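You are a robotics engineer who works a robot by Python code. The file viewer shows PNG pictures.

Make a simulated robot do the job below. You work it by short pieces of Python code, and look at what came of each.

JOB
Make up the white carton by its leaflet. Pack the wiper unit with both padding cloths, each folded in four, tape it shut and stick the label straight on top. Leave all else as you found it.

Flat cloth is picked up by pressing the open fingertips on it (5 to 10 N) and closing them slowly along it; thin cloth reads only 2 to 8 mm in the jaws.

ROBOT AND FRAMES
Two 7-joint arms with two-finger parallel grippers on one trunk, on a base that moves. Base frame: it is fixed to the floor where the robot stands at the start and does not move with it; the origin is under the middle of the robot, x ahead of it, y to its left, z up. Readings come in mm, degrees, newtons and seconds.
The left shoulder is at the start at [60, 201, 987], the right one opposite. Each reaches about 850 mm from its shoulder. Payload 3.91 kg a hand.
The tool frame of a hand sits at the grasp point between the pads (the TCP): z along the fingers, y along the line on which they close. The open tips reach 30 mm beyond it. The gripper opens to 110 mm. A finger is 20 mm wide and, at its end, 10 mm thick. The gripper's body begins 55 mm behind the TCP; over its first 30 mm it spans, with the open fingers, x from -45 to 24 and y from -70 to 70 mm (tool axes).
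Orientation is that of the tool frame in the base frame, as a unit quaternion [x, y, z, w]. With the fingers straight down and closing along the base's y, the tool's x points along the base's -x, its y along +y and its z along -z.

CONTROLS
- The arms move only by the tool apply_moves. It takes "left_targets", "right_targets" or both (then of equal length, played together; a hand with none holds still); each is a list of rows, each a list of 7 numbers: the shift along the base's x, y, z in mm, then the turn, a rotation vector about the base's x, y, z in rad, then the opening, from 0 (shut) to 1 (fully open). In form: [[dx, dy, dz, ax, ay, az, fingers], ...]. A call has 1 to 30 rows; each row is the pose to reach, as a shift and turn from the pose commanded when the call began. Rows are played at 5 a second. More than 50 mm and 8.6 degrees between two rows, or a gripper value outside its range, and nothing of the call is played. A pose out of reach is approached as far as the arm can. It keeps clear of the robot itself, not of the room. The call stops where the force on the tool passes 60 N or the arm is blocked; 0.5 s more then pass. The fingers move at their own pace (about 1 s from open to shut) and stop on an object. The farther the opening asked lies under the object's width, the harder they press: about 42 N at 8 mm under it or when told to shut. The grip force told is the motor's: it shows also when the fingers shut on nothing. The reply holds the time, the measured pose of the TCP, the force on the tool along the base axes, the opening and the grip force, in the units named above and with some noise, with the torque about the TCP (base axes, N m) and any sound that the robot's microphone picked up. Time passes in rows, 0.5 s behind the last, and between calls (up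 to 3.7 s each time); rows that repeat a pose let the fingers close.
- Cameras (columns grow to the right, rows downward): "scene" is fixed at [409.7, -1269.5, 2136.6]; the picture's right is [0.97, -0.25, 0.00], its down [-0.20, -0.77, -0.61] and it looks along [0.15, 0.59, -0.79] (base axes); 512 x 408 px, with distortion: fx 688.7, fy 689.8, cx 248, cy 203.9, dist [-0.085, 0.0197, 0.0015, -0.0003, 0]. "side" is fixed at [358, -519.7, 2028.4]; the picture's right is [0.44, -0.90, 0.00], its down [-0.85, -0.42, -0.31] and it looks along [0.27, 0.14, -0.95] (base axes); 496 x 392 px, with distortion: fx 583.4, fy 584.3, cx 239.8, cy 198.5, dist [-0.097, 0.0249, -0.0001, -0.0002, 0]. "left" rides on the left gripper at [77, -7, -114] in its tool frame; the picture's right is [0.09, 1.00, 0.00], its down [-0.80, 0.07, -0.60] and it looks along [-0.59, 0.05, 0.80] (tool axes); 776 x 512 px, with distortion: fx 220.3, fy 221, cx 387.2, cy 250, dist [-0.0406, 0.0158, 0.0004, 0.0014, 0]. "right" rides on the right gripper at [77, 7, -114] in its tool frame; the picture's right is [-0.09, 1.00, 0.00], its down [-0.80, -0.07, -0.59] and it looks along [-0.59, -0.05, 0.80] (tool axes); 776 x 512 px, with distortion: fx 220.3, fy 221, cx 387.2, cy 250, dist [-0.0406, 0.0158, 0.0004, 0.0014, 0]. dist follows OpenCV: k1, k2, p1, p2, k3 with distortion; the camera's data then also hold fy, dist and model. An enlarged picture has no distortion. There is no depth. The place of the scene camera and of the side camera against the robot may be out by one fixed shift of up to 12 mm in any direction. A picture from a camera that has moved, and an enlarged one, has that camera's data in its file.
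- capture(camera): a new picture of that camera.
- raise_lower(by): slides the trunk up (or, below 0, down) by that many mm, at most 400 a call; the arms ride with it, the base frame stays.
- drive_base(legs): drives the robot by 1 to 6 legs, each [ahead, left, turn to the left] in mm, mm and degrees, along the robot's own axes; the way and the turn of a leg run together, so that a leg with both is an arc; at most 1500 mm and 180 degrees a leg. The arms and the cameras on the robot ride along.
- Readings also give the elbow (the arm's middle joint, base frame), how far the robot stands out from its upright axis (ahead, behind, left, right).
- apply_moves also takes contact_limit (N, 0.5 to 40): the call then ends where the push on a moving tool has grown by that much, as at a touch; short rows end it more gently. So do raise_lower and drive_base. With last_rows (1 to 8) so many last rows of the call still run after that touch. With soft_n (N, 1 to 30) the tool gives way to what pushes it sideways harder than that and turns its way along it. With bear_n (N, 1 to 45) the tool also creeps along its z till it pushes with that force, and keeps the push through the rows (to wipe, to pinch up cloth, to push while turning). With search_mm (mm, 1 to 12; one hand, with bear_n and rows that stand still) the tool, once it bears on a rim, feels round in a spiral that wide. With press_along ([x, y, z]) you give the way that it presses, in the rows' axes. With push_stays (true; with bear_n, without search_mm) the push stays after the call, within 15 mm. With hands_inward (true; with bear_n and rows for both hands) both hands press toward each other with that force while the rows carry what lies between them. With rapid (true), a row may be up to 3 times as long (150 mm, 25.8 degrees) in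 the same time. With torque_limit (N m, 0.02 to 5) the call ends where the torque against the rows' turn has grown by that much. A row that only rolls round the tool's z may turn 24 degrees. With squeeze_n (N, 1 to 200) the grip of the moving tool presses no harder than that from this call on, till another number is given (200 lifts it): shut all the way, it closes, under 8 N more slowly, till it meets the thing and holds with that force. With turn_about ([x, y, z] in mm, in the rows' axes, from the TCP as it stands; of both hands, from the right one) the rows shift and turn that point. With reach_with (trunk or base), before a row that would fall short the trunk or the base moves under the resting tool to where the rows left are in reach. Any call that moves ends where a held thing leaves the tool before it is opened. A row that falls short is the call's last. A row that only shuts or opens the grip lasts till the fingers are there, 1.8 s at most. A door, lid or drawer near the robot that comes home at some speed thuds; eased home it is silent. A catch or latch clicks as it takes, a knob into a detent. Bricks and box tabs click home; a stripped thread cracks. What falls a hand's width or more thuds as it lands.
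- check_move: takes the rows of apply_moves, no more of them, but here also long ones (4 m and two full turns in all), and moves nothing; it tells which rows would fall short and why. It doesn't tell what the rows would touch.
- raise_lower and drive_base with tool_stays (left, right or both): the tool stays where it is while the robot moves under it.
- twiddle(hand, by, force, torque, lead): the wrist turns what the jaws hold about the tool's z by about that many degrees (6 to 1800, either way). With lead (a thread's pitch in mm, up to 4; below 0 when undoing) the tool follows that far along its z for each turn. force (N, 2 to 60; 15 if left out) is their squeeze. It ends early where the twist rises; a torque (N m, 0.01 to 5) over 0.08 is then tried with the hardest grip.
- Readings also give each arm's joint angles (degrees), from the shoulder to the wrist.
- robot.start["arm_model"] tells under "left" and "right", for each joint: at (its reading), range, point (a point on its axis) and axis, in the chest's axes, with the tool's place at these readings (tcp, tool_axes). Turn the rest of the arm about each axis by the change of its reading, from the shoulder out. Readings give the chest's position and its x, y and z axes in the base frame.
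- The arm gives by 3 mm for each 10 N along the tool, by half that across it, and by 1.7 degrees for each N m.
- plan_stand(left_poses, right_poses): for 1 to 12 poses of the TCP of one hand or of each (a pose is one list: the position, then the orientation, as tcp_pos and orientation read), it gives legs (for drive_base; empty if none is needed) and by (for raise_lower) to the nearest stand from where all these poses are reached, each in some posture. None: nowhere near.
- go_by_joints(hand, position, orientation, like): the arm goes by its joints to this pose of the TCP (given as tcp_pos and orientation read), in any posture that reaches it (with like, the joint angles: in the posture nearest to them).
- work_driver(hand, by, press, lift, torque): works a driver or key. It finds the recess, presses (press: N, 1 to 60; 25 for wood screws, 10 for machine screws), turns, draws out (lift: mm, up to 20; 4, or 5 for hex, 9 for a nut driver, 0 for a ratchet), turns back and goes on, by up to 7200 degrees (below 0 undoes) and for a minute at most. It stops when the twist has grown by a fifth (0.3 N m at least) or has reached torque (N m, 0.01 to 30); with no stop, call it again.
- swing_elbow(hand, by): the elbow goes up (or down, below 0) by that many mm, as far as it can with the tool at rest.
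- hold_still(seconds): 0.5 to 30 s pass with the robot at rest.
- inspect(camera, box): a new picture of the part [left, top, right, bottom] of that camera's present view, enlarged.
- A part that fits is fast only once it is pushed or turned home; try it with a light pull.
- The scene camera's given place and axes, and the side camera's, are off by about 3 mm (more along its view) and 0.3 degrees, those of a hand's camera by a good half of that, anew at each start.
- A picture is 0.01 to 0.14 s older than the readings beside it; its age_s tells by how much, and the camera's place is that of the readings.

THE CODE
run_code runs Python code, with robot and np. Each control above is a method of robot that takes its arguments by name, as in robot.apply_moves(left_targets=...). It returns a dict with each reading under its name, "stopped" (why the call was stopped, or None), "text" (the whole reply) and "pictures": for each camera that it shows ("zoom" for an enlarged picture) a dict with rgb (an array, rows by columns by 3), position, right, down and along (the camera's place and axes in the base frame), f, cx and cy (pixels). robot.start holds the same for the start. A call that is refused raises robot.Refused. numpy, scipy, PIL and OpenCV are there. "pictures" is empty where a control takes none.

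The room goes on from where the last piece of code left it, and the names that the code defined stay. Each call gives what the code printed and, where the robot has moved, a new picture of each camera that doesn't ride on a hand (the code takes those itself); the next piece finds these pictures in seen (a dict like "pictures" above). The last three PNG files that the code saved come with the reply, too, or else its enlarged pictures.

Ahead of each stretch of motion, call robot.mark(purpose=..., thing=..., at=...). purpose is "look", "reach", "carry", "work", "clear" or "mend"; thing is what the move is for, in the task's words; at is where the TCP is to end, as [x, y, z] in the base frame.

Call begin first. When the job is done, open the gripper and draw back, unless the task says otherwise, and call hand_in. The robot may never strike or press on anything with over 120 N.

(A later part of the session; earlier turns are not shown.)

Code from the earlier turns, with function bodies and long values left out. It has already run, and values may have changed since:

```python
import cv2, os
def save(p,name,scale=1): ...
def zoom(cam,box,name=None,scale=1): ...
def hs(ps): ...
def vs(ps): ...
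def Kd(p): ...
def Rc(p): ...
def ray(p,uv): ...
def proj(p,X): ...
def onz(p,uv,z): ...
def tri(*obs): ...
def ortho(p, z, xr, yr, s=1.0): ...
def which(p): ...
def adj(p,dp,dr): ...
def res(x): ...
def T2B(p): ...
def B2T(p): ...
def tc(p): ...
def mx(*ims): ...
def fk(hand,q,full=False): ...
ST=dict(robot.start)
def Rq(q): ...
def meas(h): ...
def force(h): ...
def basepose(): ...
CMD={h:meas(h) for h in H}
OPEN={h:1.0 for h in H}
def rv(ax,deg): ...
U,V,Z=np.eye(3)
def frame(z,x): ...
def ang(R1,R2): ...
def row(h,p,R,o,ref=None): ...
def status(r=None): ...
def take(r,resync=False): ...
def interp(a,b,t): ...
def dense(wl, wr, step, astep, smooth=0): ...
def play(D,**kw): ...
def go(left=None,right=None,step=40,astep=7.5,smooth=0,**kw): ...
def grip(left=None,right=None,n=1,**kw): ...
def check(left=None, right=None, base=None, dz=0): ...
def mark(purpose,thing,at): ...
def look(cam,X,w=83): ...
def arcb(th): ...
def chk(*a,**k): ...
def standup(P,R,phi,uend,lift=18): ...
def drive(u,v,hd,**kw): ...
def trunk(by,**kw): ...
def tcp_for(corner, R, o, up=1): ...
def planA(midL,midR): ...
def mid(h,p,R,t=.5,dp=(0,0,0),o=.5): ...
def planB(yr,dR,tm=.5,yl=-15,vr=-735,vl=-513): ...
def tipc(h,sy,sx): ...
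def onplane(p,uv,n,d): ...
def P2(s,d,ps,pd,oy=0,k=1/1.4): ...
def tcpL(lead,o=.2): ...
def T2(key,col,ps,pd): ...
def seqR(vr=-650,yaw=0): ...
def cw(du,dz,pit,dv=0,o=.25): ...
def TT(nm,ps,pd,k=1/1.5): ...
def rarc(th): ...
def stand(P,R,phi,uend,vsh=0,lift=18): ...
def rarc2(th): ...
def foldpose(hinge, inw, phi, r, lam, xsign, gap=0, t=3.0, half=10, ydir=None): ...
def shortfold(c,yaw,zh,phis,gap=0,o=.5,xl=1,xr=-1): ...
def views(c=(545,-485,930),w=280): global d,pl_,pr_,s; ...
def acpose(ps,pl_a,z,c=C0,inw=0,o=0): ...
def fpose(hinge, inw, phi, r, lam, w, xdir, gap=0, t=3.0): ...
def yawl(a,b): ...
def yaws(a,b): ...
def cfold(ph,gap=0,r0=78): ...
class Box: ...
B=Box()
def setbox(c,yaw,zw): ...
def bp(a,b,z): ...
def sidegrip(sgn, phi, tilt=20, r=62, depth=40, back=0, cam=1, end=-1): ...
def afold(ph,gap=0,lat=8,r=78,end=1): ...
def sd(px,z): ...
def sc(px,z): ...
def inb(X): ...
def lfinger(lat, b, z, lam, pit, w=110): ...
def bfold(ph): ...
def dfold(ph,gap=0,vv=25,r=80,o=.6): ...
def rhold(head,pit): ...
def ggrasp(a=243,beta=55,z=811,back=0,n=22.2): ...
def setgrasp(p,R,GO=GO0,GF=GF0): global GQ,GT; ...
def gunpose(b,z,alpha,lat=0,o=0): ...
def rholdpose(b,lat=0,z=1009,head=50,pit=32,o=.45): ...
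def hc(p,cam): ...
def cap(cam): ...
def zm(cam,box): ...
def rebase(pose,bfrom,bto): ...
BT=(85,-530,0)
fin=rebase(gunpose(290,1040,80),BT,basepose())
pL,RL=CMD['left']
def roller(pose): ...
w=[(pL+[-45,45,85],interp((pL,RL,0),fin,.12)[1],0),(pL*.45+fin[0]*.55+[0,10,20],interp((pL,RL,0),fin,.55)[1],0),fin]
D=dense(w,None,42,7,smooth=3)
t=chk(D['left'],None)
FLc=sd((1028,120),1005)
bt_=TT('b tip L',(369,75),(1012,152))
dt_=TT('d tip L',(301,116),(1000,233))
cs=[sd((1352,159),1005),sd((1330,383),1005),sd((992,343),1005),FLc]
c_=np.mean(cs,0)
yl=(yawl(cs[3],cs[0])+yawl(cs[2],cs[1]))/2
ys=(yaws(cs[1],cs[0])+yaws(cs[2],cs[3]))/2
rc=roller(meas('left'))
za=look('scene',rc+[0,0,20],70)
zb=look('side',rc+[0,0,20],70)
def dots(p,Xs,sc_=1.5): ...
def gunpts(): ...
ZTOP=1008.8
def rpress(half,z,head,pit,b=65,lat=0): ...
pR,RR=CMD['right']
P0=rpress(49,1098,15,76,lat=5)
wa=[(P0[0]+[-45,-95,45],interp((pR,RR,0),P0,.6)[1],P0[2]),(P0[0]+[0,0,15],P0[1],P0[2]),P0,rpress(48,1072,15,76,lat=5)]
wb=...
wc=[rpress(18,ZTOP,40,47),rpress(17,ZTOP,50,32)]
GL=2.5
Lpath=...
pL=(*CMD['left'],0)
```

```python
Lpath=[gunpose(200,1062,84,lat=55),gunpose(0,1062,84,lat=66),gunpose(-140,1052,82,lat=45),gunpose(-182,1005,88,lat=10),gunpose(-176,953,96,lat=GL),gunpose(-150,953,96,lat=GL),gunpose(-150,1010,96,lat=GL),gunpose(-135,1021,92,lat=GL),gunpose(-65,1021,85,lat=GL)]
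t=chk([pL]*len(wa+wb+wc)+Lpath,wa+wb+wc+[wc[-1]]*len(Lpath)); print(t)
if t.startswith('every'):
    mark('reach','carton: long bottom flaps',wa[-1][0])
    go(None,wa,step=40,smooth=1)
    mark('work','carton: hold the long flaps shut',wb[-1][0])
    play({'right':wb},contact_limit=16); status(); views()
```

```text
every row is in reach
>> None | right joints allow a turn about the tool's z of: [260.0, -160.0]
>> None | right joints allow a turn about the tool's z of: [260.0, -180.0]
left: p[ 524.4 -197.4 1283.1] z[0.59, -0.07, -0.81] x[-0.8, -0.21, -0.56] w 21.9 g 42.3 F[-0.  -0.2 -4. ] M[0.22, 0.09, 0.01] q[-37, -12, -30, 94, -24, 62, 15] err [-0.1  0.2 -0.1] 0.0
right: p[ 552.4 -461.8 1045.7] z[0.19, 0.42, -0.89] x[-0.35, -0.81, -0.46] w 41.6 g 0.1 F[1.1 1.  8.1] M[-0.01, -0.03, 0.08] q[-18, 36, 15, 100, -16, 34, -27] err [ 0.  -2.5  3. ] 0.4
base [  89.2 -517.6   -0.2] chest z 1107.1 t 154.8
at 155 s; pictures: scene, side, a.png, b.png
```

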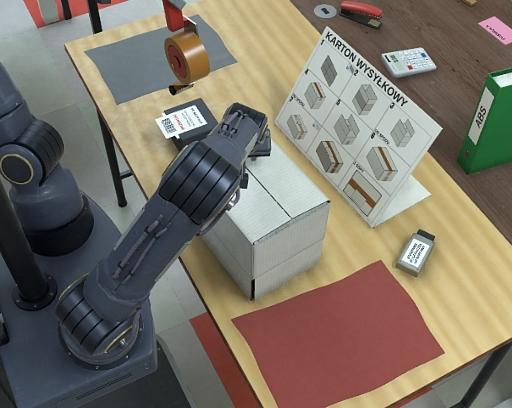

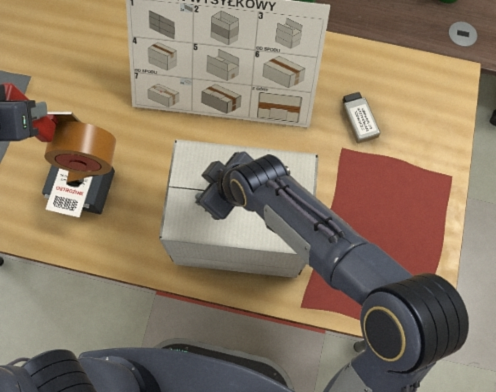

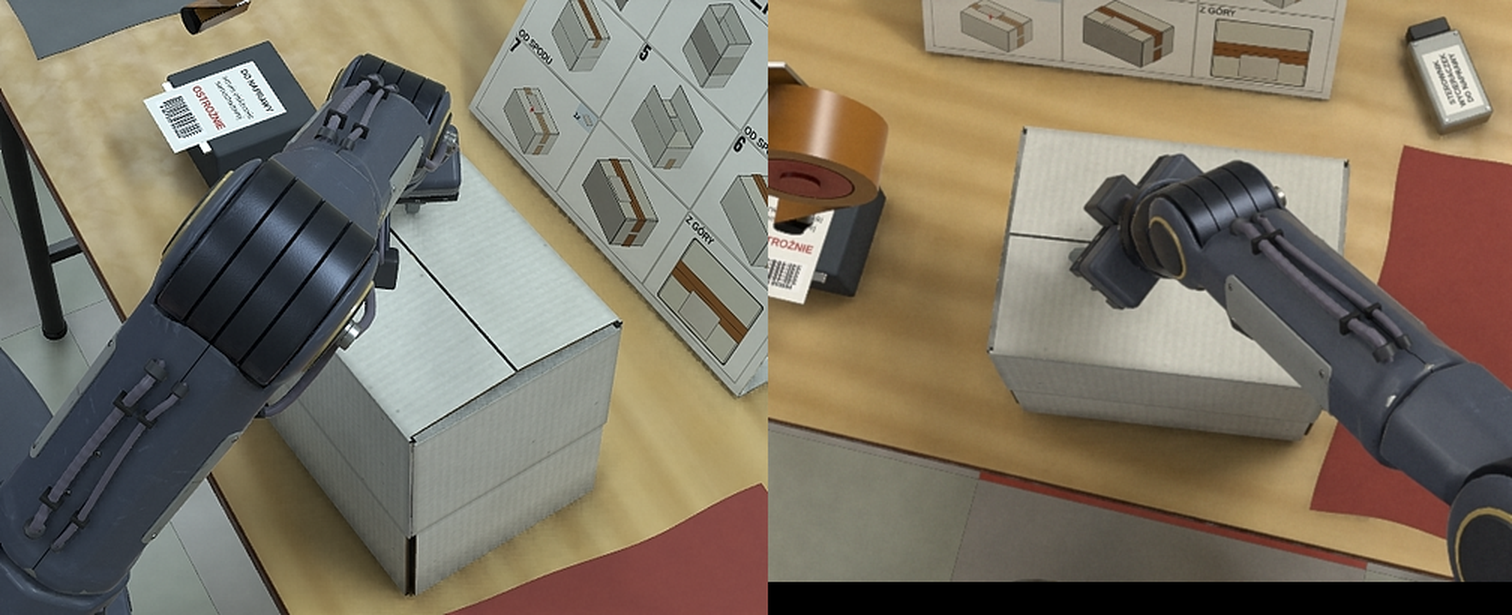

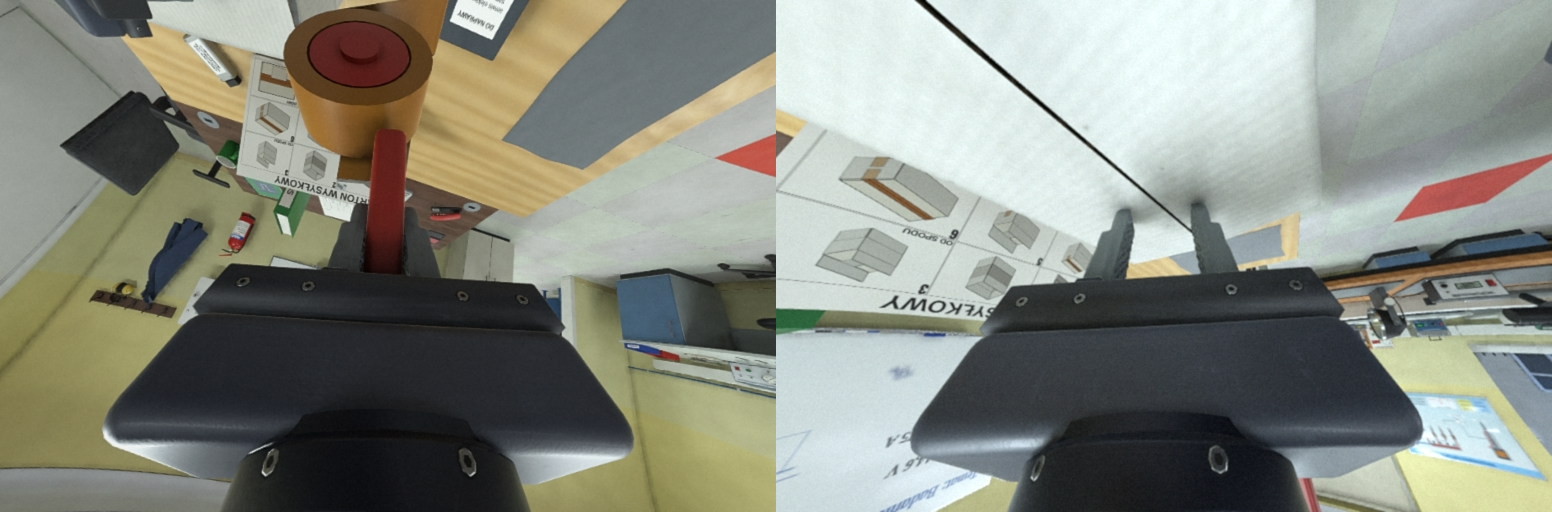

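```python
wc=[rpress(18,ZTOP+0.5,40,47),rpress(17,ZTOP-0.5,50,32)]
go(None,wc,step=10,astep=5); status()
pR,RR=CMD['right']
r=play({'right':[(pR,RR,OPEN['right'])]*6},bear_n=14,press_along=[0,0,-1],push_stays=True); status()
pm,Rm=meas('right'); print('tip edge',inb(pm+30*Rm[:,2]+10*Rm[:,0])); views()
```

```text
>> None | right joints allow a turn about the tool's z of: [320.0, -250.0]
left: p[ 524.5 -197.5 1283.1] z[0.59, -0.07, -0.81] x[-0.8, -0.21, -0.56] w 21.9 g 42.4 F[ 0.4  0.  -3.8] M[0.19, 0.16, 0.0] q[-37, -12, -30, 94, -24, 62, 15] err [-0.1  0.1 -0.1] 0.0
right: p[ 539.8 -468.2 1035.5] z[0.6, 0.61, -0.52] x[-0.36, -0.38, -0.85] w 51.3 g 0.1 F[1.4 0.2 6.8] M[0.07, 0.03, 0.12] q[-21, 33, 5, 126, -9, -25, -19] err [-0.3 -3.3  2.8] 0.7
base [  89.2 -517.6   -0.2] chest z 1107.1 t 156.7
>> None | right joints allow a turn about the tool's z of: [320.0, -250.0]
left: p[ 524.  -197.6 1283.3] z[0.59, -0.07, -0.81] x[-0.8, -0.21, -0.56] w 21.9 g 42.4 F[ 0.2  0.1 -4. ] M[0.18, 0.13, 0.0] q[-37, -12, -30, 94, -24, 62, 15] err [-0.6  0.   0.1] 0.0
right: p[ 540.3 -467.4 1032.6] z[0.6, 0.61, -0.51] x[-0.36, -0.37, -0.86] w 51.3 g 0.1 F[ 1.3  0.1 14.3] M[0.19, -0.08, 0.12] q[-21, 34, 5, 126, -10, -26, -19] err [0. 0. 0.] 0.0
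base [  89.2 -517.6   -0.2] chest z 1107.2 t 158.0
tip edge [  -3.7   59.3 1008.6]
at 158 s; pictures: scene, side, a.png, b.png
```

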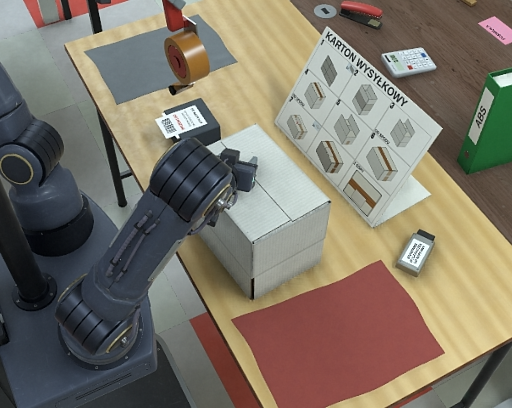

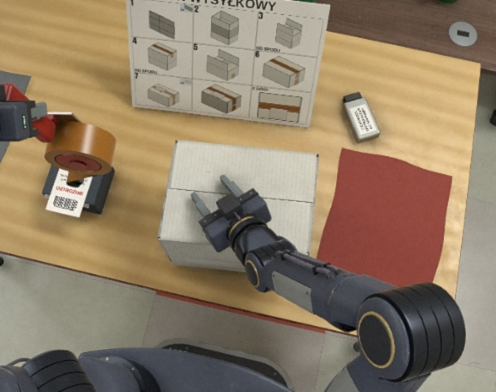

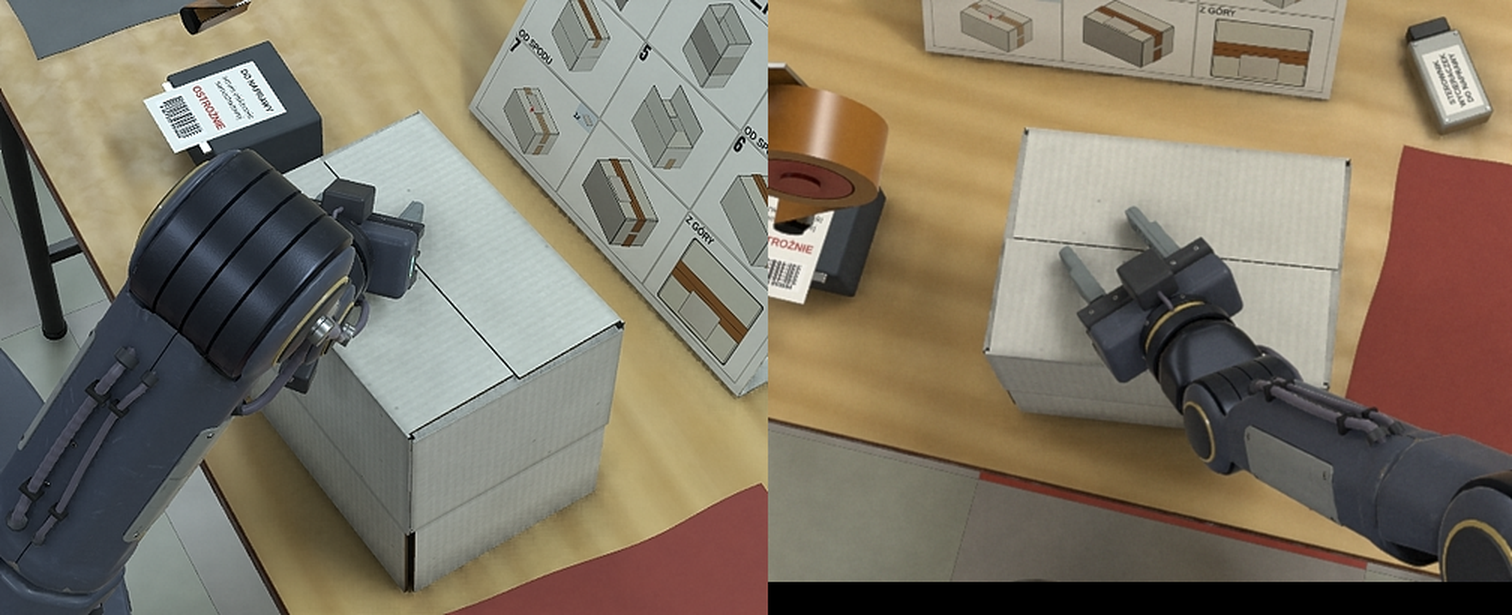

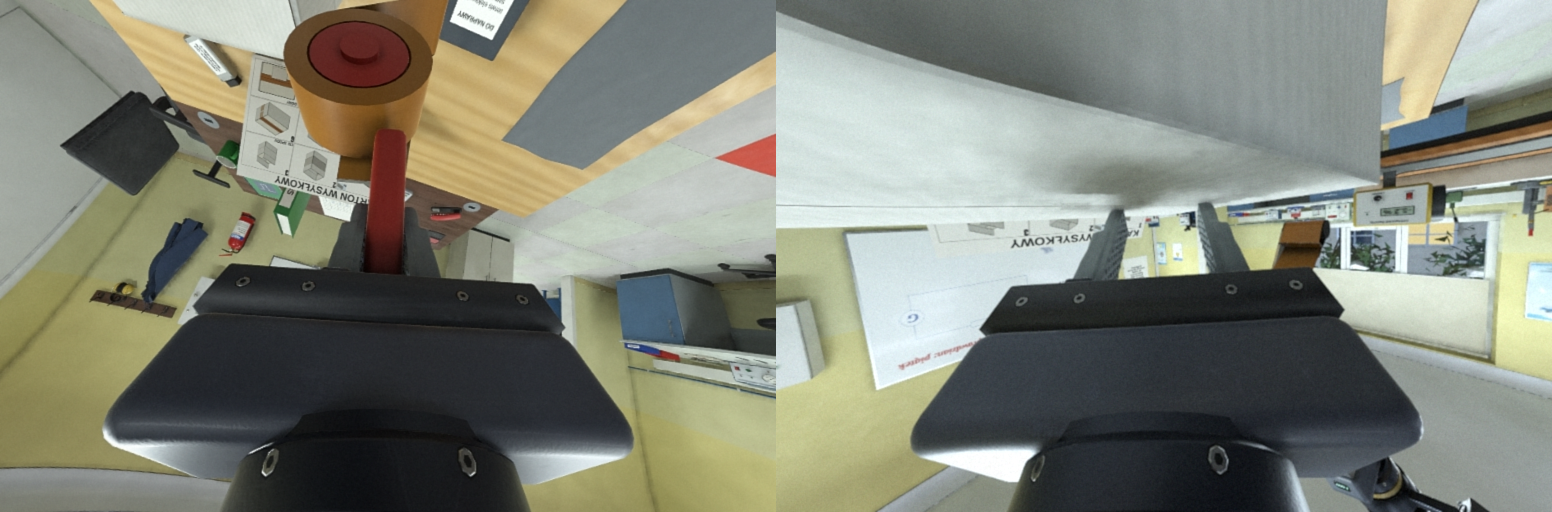

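```python
ZTOP=1008.6
sL=sd((1002,238),ZTOP); sR=sd((1338,268),ZTOP); sRs=sc((518,379),ZTOP); sLs=sc((325,162),ZTOP); print(inb(sL),inb(sR),inb(sLs),inb(sRs))
setbox((sL+sR+sLs+sRs)/4,(yawl(sL,sR)+yawl(sLs,sRs))/2,1005.5); print(B.c,B.yaw,'wall',inb(sc((410,530),874)),inb(sc((608,424),874)))
Lpath=[gunpose(200,1062,84,lat=55),gunpose(0,1062,84,lat=66),gunpose(-140,1052,82,lat=45),gunpose(-182,1005,88,lat=10),gunpose(-166,953,96,lat=GL)]
D=dense(Lpath,None,40,7,smooth=2); t=chk(D['left']+[gunpose(-140,953,96,lat=GL),gunpose(-140,1010,96,lat=GL),gunpose(-135,1018,92,lat=GL),gunpose(-65,1018,85,lat=GL)],None); print(t, ST['right_elbow'])
if t.startswith('every'):
    mark('carry','tape dispenser',Lpath[-1][0])
    play(D); status(); views()
    rc=roller(meas('left')); print(inb(rc))
```

```text
[ -10.1  140.1 1008.6] [  -1.6 -132.2 1008.6] [  -7.4  129.3 1008.6] [  -3.7 -133.7 1008.6]
[ 558.7 -511.1    0. ] 7.062984435846306 wall [ -93.6 -128.9  874. ] [  96.7 -138.2  874. ]
every row is in reach [489.0, -655.0, 1393.0]
>> None | left joints allow a turn about the tool's z of: [240.0, -10.0]
left: p[ 584.5 -732.2 1189.2] z[0.56, 0.15, -0.82] x[-0.82, -0.05, -0.57] w 21.9 g 42.1 F[-0.1  0.  -3.8] M[0.03, 0.09, 0.01] q[-54, 62, 12, 44, -55, 86, 69] err [-0.3 -1.4 -0.9] 0.2
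right: p[ 540.4 -469.3 1032.6] z[0.6, 0.61, -0.51] x[-0.36, -0.37, -0.86] w 51.3 g 0.1 F[ 1.2  0.1 13.9] M[0.18, -0.14, 0.11] q[-21, 34, 5, 126, -9, -26, -19] err [ 0.1 -1.9  0. ] 0.1
base [  89.2 -517.6   -0.2] chest z 1107.3 t 163.2
[   1.7 -168.2  951.9]
at 163 s; pictures: scene, side, a.png, b.png
```

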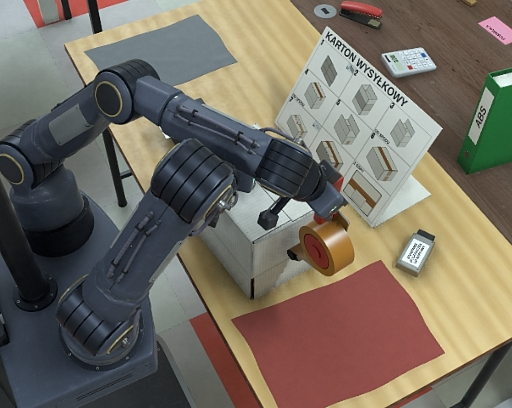

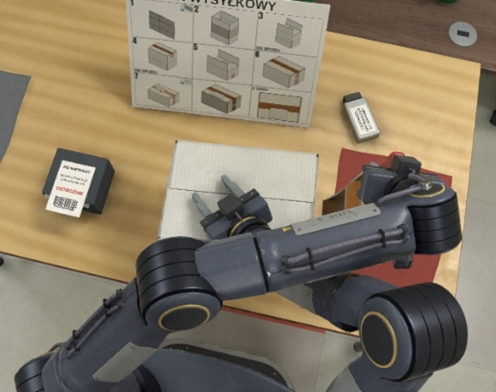

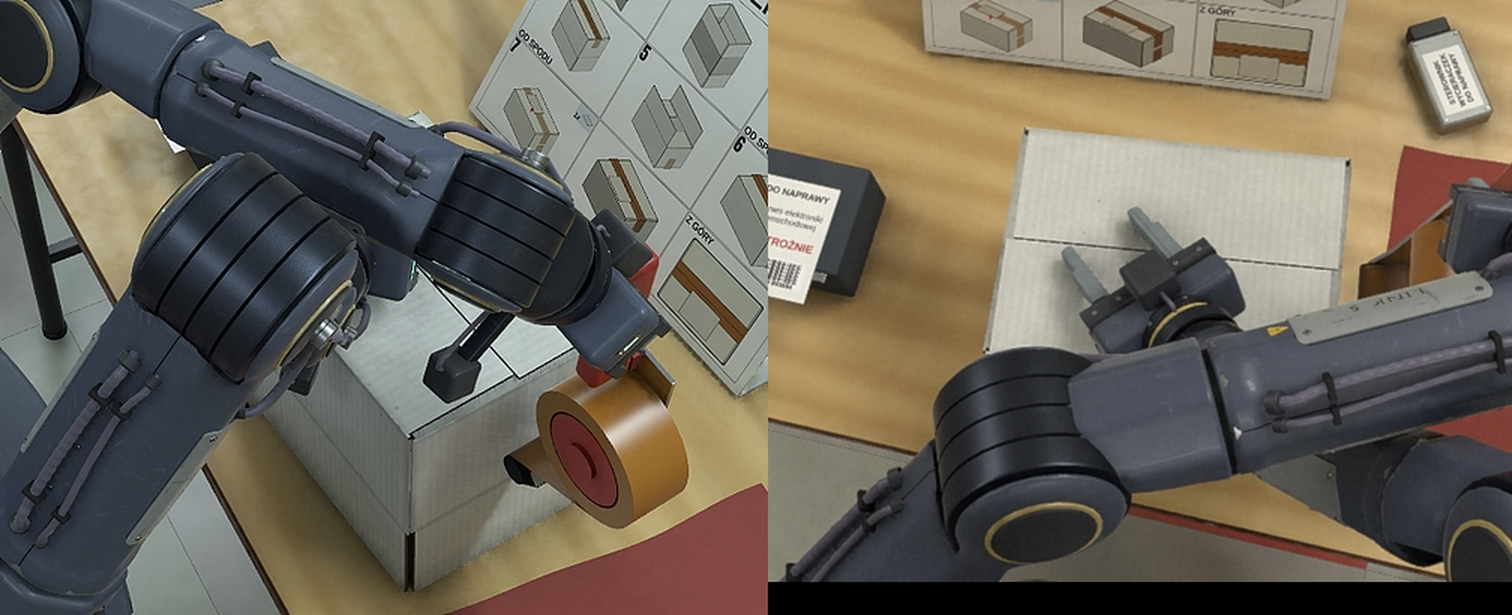

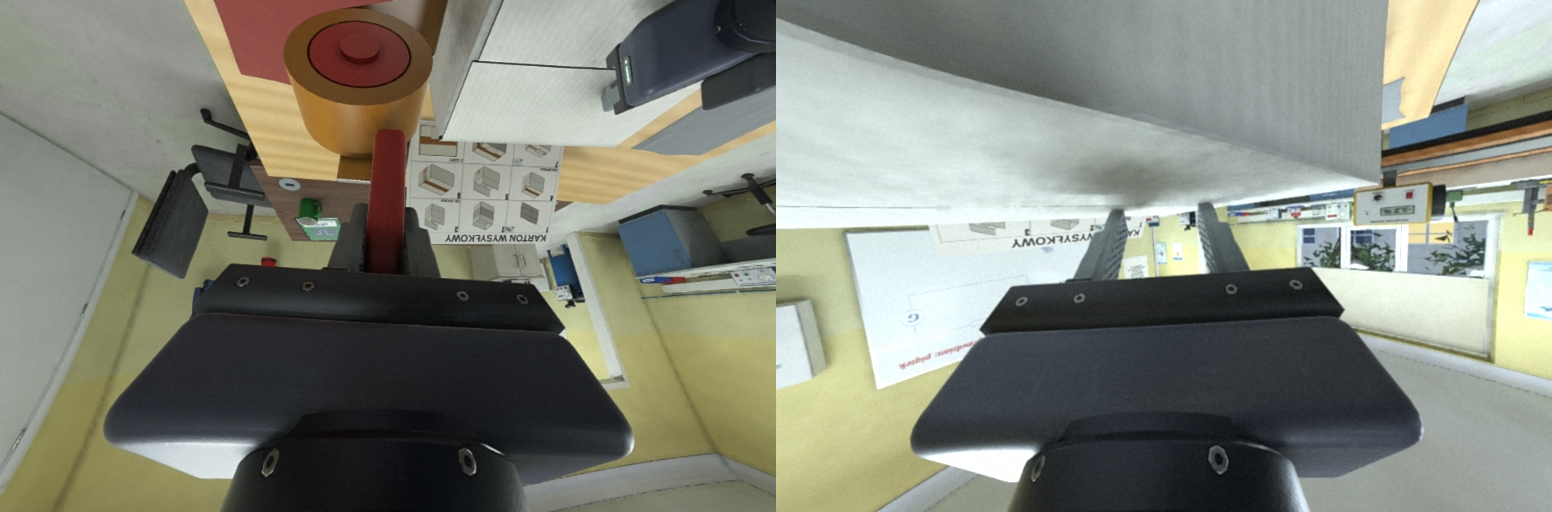

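```python
cn={'NR':bp(-95,-135,1005),'SR':bp(0,-135,1005),'FR':bp(95,-135,1005)}
za=[look('scene',X,40) for X in cn.values()]
zb=[look('side',X,40) for X in (bp(0,135,1005),bp(0,-150,990),bp(95,-135,1005))]
save(vs([hs(za),hs([np.pad(z['rgb'],((0,0),(0,16),(0,0))) for z in zb])]),'a.png')
zc=look('scene',rc,70); save(dots(zc,gunpts()),'b.png')
```

```text
at 163 s; pictures: a.png, b.png
```

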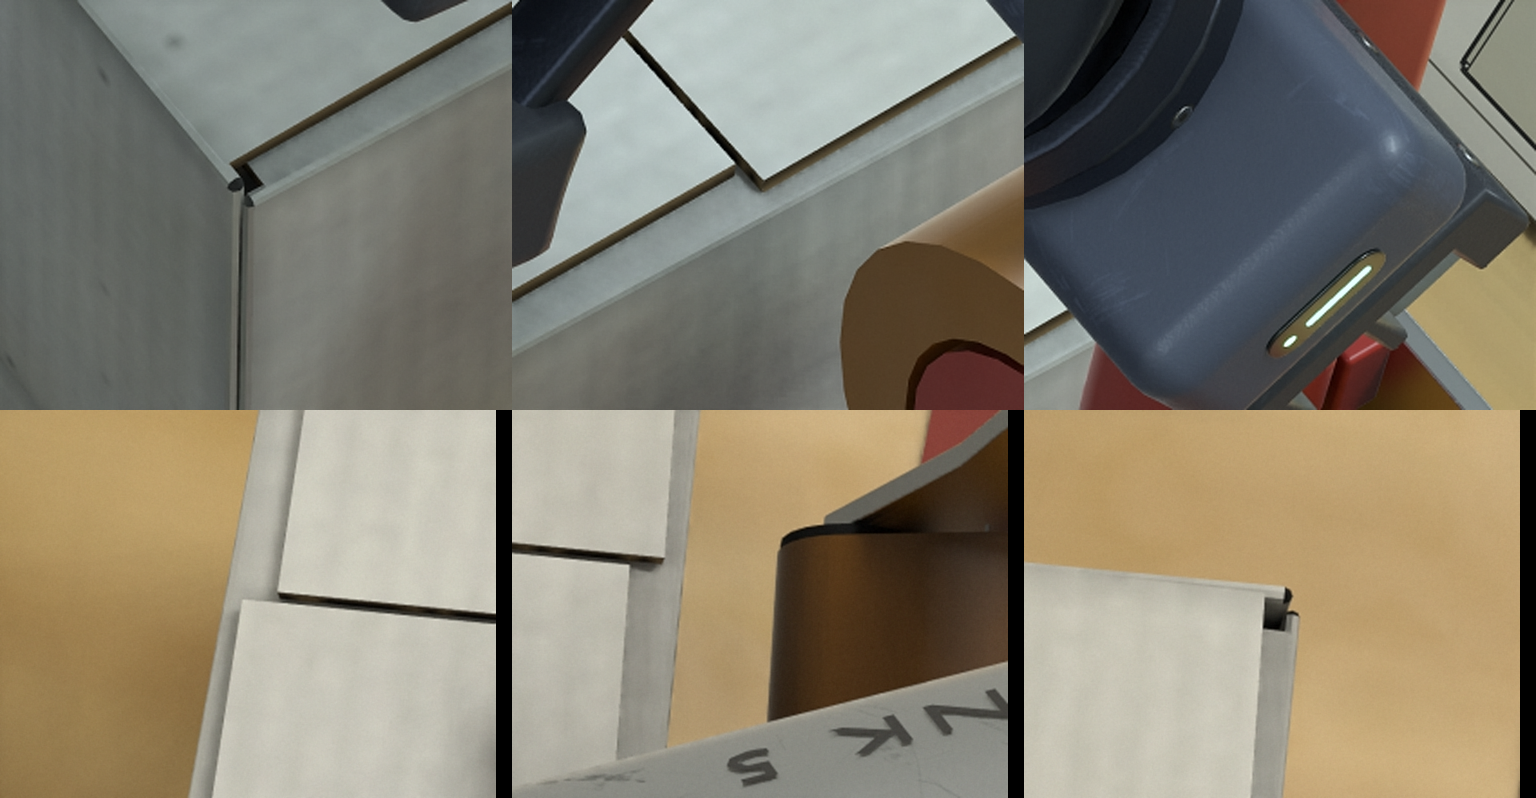

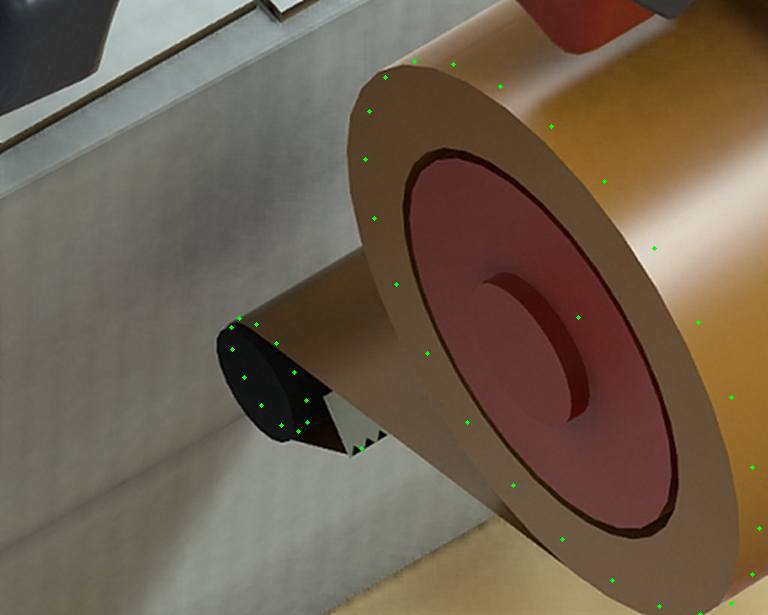

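```python
def zbz(i,px,z): return inb(onz(zb[i],(px[0]-512*i,px[1]-410),z))
print('seam L',zbz(0,(262,598),ZTOP),'wall L',zbz(0,(227,595),1003),'seam R',zbz(1,(645,561),ZTOP),'wall R',zbz(1,(684,565),1003),zbz(1,(668,745),1003),zbz(2,(1298,620),1003))
print('roller far end (side)',zbz(1,(830,525),955),'roller front',zbz(1,(774,620),952))
print('scene seam R',inb(onz(za[1],(748-512,172),ZTOP)),'wall',inb(onz(za[1],(775-512,216),1003)),inb(onz(za[0],(255,205),1003)))
print('roller near face',inb(onz(zc,(255/1.5,382/1.5),951.9)),'model',inb(rc-26*B.eu))
```

```text
seam L [  -0.4  132.8 1008.6] wall L [   1.3  139.1 1003. ] seam R [  -0.5 -130.3 1008.6] wall R [   1.3 -136.7 1003. ] [ -27.4 -136.1 1003. ] [  94.  -139.3 1003. ]
roller far end (side) [  26.  -164.4  955. ] roller front [  10.2 -156.8  952. ]
scene seam R [  -0.3 -131.  1008.6] wall [   0.7 -137.3 1003. ] [ -94.8 -133.8 1003. ]
roller near face [ -27.4 -168.   951.9] model [ -24.3 -168.2  951.9]
at 163 s; pictures: none, as the robot has not moved
```

```python
GY=-1.5
def gunpose(b,z,alpha,lat=None,o=0):
    lat=GL if lat is None else lat
    al=np.radians(alpha); F=rv(Z,GY)@np.stack([np.cos(al)*B.ev+np.sin(al)*Z,-np.sin(al)*B.ev+np.cos(al)*Z,-B.eu],1)
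    return bp(lat,b,z)+F@GT,F@GQ,o
def gs():
    p,R=meas('left'); F=R@GQ.T; f=force('left')-[0,0,-3.9]; fr=force('right')
    print('roller',inb(roller((p,R))),'alpha %.1f'%np.degrees(np.arctan2(F[2,0],F[:,0]@B.ev)),'F(lat,b,z)',np.array([f@B.eu,f@B.ev,f[2]]),'M',np.round(B2T(ST['left_wrist_torque']),2).tolist(),'w',ST['left_width'],'| right F',np.array([fr@B.eu,fr@B.ev,fr[2]]),inb(meas('right')[0]))
GL=3.0
mark('work','tape: stick its end on the end wall',gunpose(-149,953,96)[0])
play({'left':[gunpose(b_,953,96) for b_ in(-158,-151,-147,-143,-139,-139)]}); gs()
play({'left':[gunpose(-139,z_,96) for z_ in(957,963,970,978,985)]}); gs()
zc=look('scene',bp(0,-140,965),90); save(zc,'a.png',1.5); save(cap('left'),'b.png')
```

```text
>> None | left joints allow a turn about the tool's z of: [240.0, -110.0]
roller [   1.8 -149.   951.7] alpha 94.3 F(lat,b,z) [ 0.2 -3.8  0.2] M [-0.87, 0.01, -0.04] w 21.9 | right F [ 1.4  0.1 14. ] [ -13.    43.4 1032.6]
>> None | left joints allow a turn about the tool's z of: [240.0, -110.0]
roller [   1.4 -148.3  984. ] alpha 94.4 F(lat,b,z) [-0.6 -4.  -0.1] M [-0.83, 0.03, 0.01] w 21.9 | right F [ 0.9 -0.2 14. ] [ -13.1   43.5 1032.6]
at 166 s; pictures: scene, side, a.png, b.png
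```

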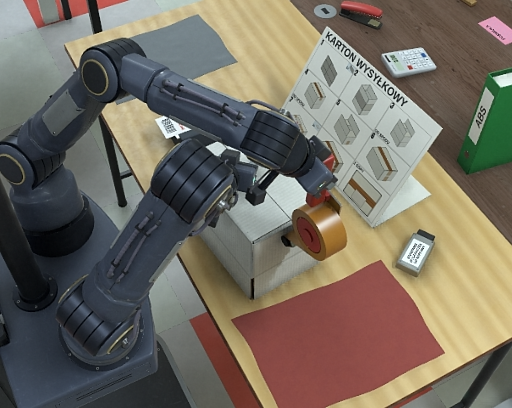

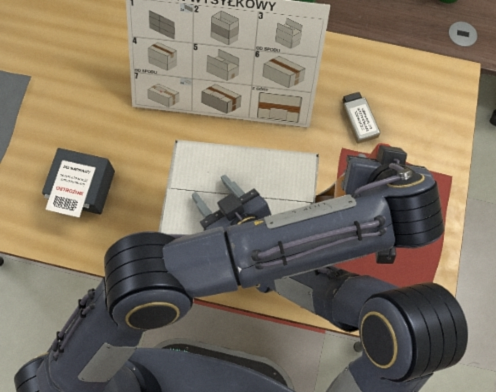

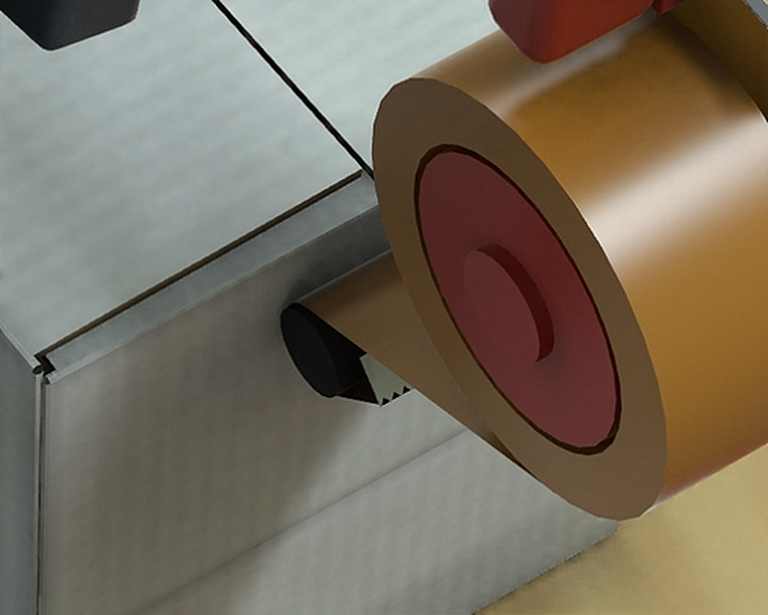

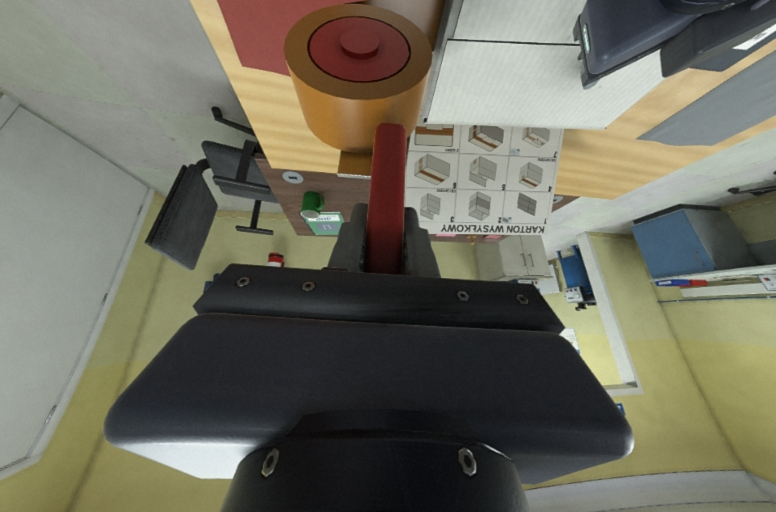

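```python
import inspect as _i
status()
gs()
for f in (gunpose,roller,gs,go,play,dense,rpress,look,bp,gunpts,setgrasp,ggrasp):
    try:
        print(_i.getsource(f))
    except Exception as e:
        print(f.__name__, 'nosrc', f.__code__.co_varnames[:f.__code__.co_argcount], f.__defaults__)
a=look('scene',bp(0,-140,975),130); b=look('side',bp(0,-140,990),160)
```

```text
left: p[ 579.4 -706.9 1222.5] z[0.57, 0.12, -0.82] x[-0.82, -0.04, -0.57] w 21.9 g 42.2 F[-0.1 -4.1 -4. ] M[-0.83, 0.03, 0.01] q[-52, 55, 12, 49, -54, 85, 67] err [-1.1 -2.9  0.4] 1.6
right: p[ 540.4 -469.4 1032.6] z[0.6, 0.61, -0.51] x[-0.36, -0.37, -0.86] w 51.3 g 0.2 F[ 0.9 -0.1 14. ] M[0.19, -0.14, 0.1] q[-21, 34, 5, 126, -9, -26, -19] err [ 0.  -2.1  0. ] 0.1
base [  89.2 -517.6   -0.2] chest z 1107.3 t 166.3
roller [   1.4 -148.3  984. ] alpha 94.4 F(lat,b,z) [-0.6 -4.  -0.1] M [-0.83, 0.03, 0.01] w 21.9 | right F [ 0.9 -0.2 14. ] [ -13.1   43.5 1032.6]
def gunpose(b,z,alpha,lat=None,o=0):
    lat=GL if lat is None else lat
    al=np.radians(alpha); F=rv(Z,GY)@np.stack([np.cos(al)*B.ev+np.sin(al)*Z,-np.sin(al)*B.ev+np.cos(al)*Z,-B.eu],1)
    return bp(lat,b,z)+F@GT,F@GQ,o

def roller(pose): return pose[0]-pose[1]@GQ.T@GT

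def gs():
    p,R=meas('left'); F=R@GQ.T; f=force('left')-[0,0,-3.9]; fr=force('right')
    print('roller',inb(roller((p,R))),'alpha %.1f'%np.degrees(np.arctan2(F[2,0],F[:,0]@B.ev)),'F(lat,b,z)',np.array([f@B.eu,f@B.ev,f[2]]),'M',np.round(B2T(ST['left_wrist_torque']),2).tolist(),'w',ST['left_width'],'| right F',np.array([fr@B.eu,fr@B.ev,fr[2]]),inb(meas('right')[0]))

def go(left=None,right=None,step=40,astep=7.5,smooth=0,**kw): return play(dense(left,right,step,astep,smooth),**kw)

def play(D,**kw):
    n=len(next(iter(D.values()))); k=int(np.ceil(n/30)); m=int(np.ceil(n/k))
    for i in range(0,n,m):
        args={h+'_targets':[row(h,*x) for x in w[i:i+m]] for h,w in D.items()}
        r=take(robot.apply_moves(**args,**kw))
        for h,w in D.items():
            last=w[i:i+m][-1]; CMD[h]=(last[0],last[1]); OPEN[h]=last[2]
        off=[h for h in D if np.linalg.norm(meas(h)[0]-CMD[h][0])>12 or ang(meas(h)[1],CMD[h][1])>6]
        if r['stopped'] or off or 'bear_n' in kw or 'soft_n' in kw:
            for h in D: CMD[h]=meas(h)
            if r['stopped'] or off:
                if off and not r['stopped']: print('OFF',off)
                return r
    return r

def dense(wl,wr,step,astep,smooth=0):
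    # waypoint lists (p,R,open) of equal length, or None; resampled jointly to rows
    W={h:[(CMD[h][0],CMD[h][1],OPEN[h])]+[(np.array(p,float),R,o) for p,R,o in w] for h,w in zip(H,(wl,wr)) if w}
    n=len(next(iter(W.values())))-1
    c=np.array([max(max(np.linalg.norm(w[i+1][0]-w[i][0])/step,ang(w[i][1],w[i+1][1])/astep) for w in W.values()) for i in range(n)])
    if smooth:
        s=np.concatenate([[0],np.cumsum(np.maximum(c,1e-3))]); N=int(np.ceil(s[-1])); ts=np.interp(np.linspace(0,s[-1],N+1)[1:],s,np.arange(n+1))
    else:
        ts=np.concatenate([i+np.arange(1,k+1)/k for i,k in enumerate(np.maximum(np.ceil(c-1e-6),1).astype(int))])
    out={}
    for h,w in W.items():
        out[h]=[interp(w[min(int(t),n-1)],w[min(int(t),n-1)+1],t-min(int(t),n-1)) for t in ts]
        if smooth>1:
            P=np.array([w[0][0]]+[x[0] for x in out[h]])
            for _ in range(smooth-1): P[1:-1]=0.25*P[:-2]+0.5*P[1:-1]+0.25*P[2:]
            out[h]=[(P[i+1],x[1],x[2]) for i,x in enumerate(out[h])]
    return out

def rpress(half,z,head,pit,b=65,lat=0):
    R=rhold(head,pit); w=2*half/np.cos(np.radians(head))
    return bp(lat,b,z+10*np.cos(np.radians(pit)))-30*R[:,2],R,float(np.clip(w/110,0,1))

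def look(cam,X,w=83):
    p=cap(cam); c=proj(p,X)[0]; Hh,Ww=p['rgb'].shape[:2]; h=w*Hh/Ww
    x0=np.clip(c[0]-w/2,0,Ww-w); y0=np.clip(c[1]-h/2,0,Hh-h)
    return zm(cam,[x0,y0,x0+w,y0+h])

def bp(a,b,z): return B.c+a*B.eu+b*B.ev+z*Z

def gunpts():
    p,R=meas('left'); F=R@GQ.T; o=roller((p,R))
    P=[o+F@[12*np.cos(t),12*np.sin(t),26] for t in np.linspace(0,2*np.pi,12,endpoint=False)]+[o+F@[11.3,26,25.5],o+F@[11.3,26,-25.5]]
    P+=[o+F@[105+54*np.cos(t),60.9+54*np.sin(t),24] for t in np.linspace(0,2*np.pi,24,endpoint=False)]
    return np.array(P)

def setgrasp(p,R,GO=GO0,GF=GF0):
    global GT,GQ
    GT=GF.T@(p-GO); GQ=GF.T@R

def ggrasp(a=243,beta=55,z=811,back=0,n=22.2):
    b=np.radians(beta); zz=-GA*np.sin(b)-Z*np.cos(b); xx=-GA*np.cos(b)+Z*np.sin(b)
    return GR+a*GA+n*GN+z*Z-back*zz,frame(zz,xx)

at 166 s; pictures: 641_zoom.png, 643_zoom.png
```

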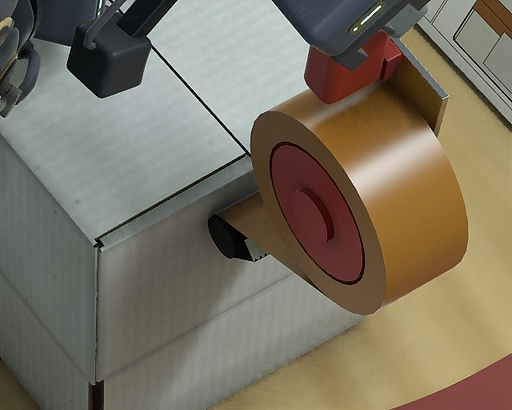

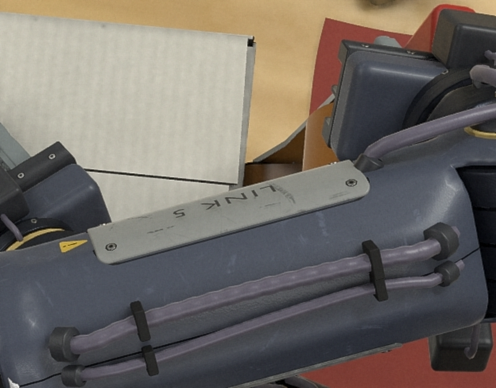

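```python
a=look('scene',bp(0,-150,980),60); b=look('side',bp(0,-160,985),80); c=cap('left'); save(c['rgb'],'c.png') if False else None
```

```text
at 166 s; pictures: 645_zoom.png, 647_zoom.png
```

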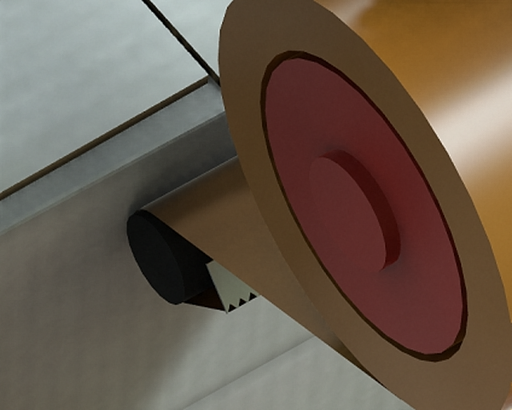

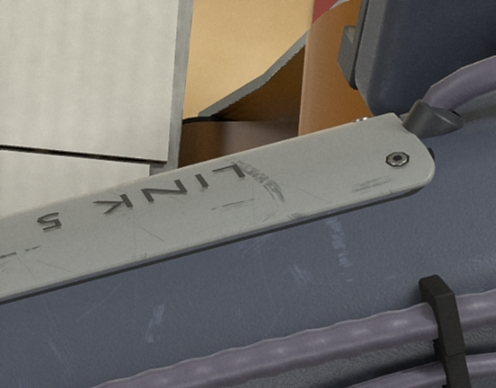

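```python
for al in (100,104,110,120):
    print(al, chk([gunpose(-152,975,97),gunpose(-152,955,al),gunpose(-129,955,al),gunpose(-129,1000,al)],None)[:200])
```

```text
100 every row is in reach
104 left hand would fall short: row 2 (row 2: the arm would meet the other arm; short by 29.0 mm and 5.0 degrees; another posture of the arm reaches the last pose; with reach_with the robot looks for a pl
110 left hand would fall short: row 2, 3, 4 (row 2: the arm would meet the other arm; short by 54.0 mm and 10.0 degrees; no clear posture reaches the last pose from here; it does with the base 0.0 mm ahea
120 left hand would fall short: row 2, 3, 4 (row 2: the arm would meet the other arm; short by 97.0 mm and 20.0 degrees; no clear posture reaches the last pose from here; it does with the base 0.0 mm ahea
at 166 s; pictures: scene, side
```

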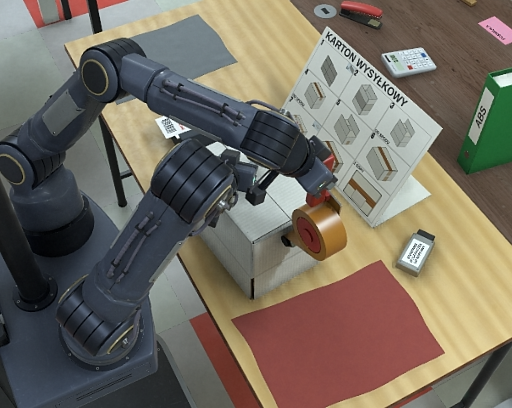

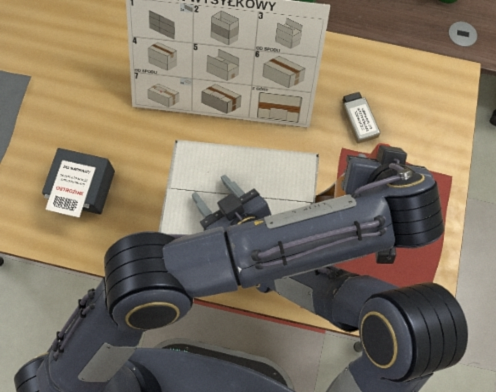

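```python
mark('mend','tape gun on the carton end wall',gunpose(-130,954,99)[0])
go([gunpose(-153,978,97),gunpose(-153,958,99),gunpose(-145,954,99)],step=15,smooth=1)
gs()
go([gunpose(-131,954,99),gunpose(-131,954,99)],step=5)
gs()
a=look('scene',bp(0,-145,965),70)
```

```text
>> None | left joints allow a turn about the tool's z of: [240.0, -30.0]
roller [   1.9 -148.5  953.3] alpha 98.5 F(lat,b,z) [ 0.1 -1.6  0. ] M [-0.35, 0.07, 0.01] w 21.9 | right F [ 1.1 -0.1 13.8] [ -13.    43.6 1032.6]
>> None | left joints allow a turn about the tool's z of: [240.0, -100.0] / heard: rip
roller [   2.5 -141.7  951.9] alpha 97.0 F(lat,b,z) [ 0.5 -4.4  0. ] M [-1.06, 0.03, -0.03] w 21.9 | right F [ 1.3  0.1 14. ] [ -13.    43.6 1032.6]
at 169 s; pictures: scene, side, 657_zoom.png
```

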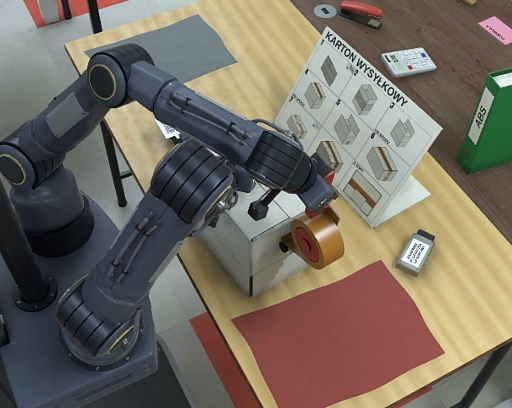

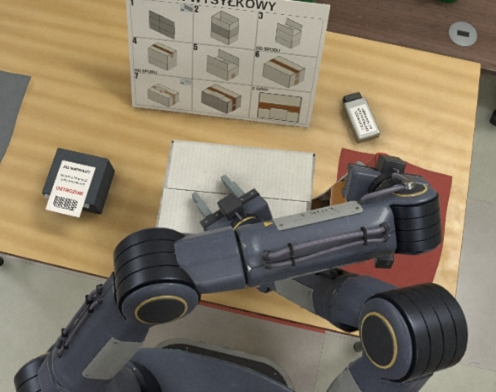

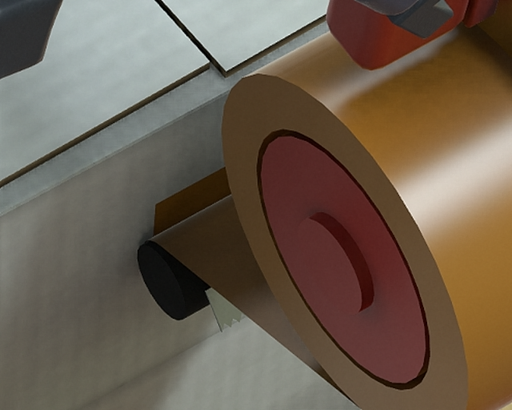

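```python
views((560,-511,980),200)
a=look('scene',bp(-10,-140,962),45); save(a,'c.png',1.5)
```

```text
at 169 s; pictures: a.png, b.png, c.png
```

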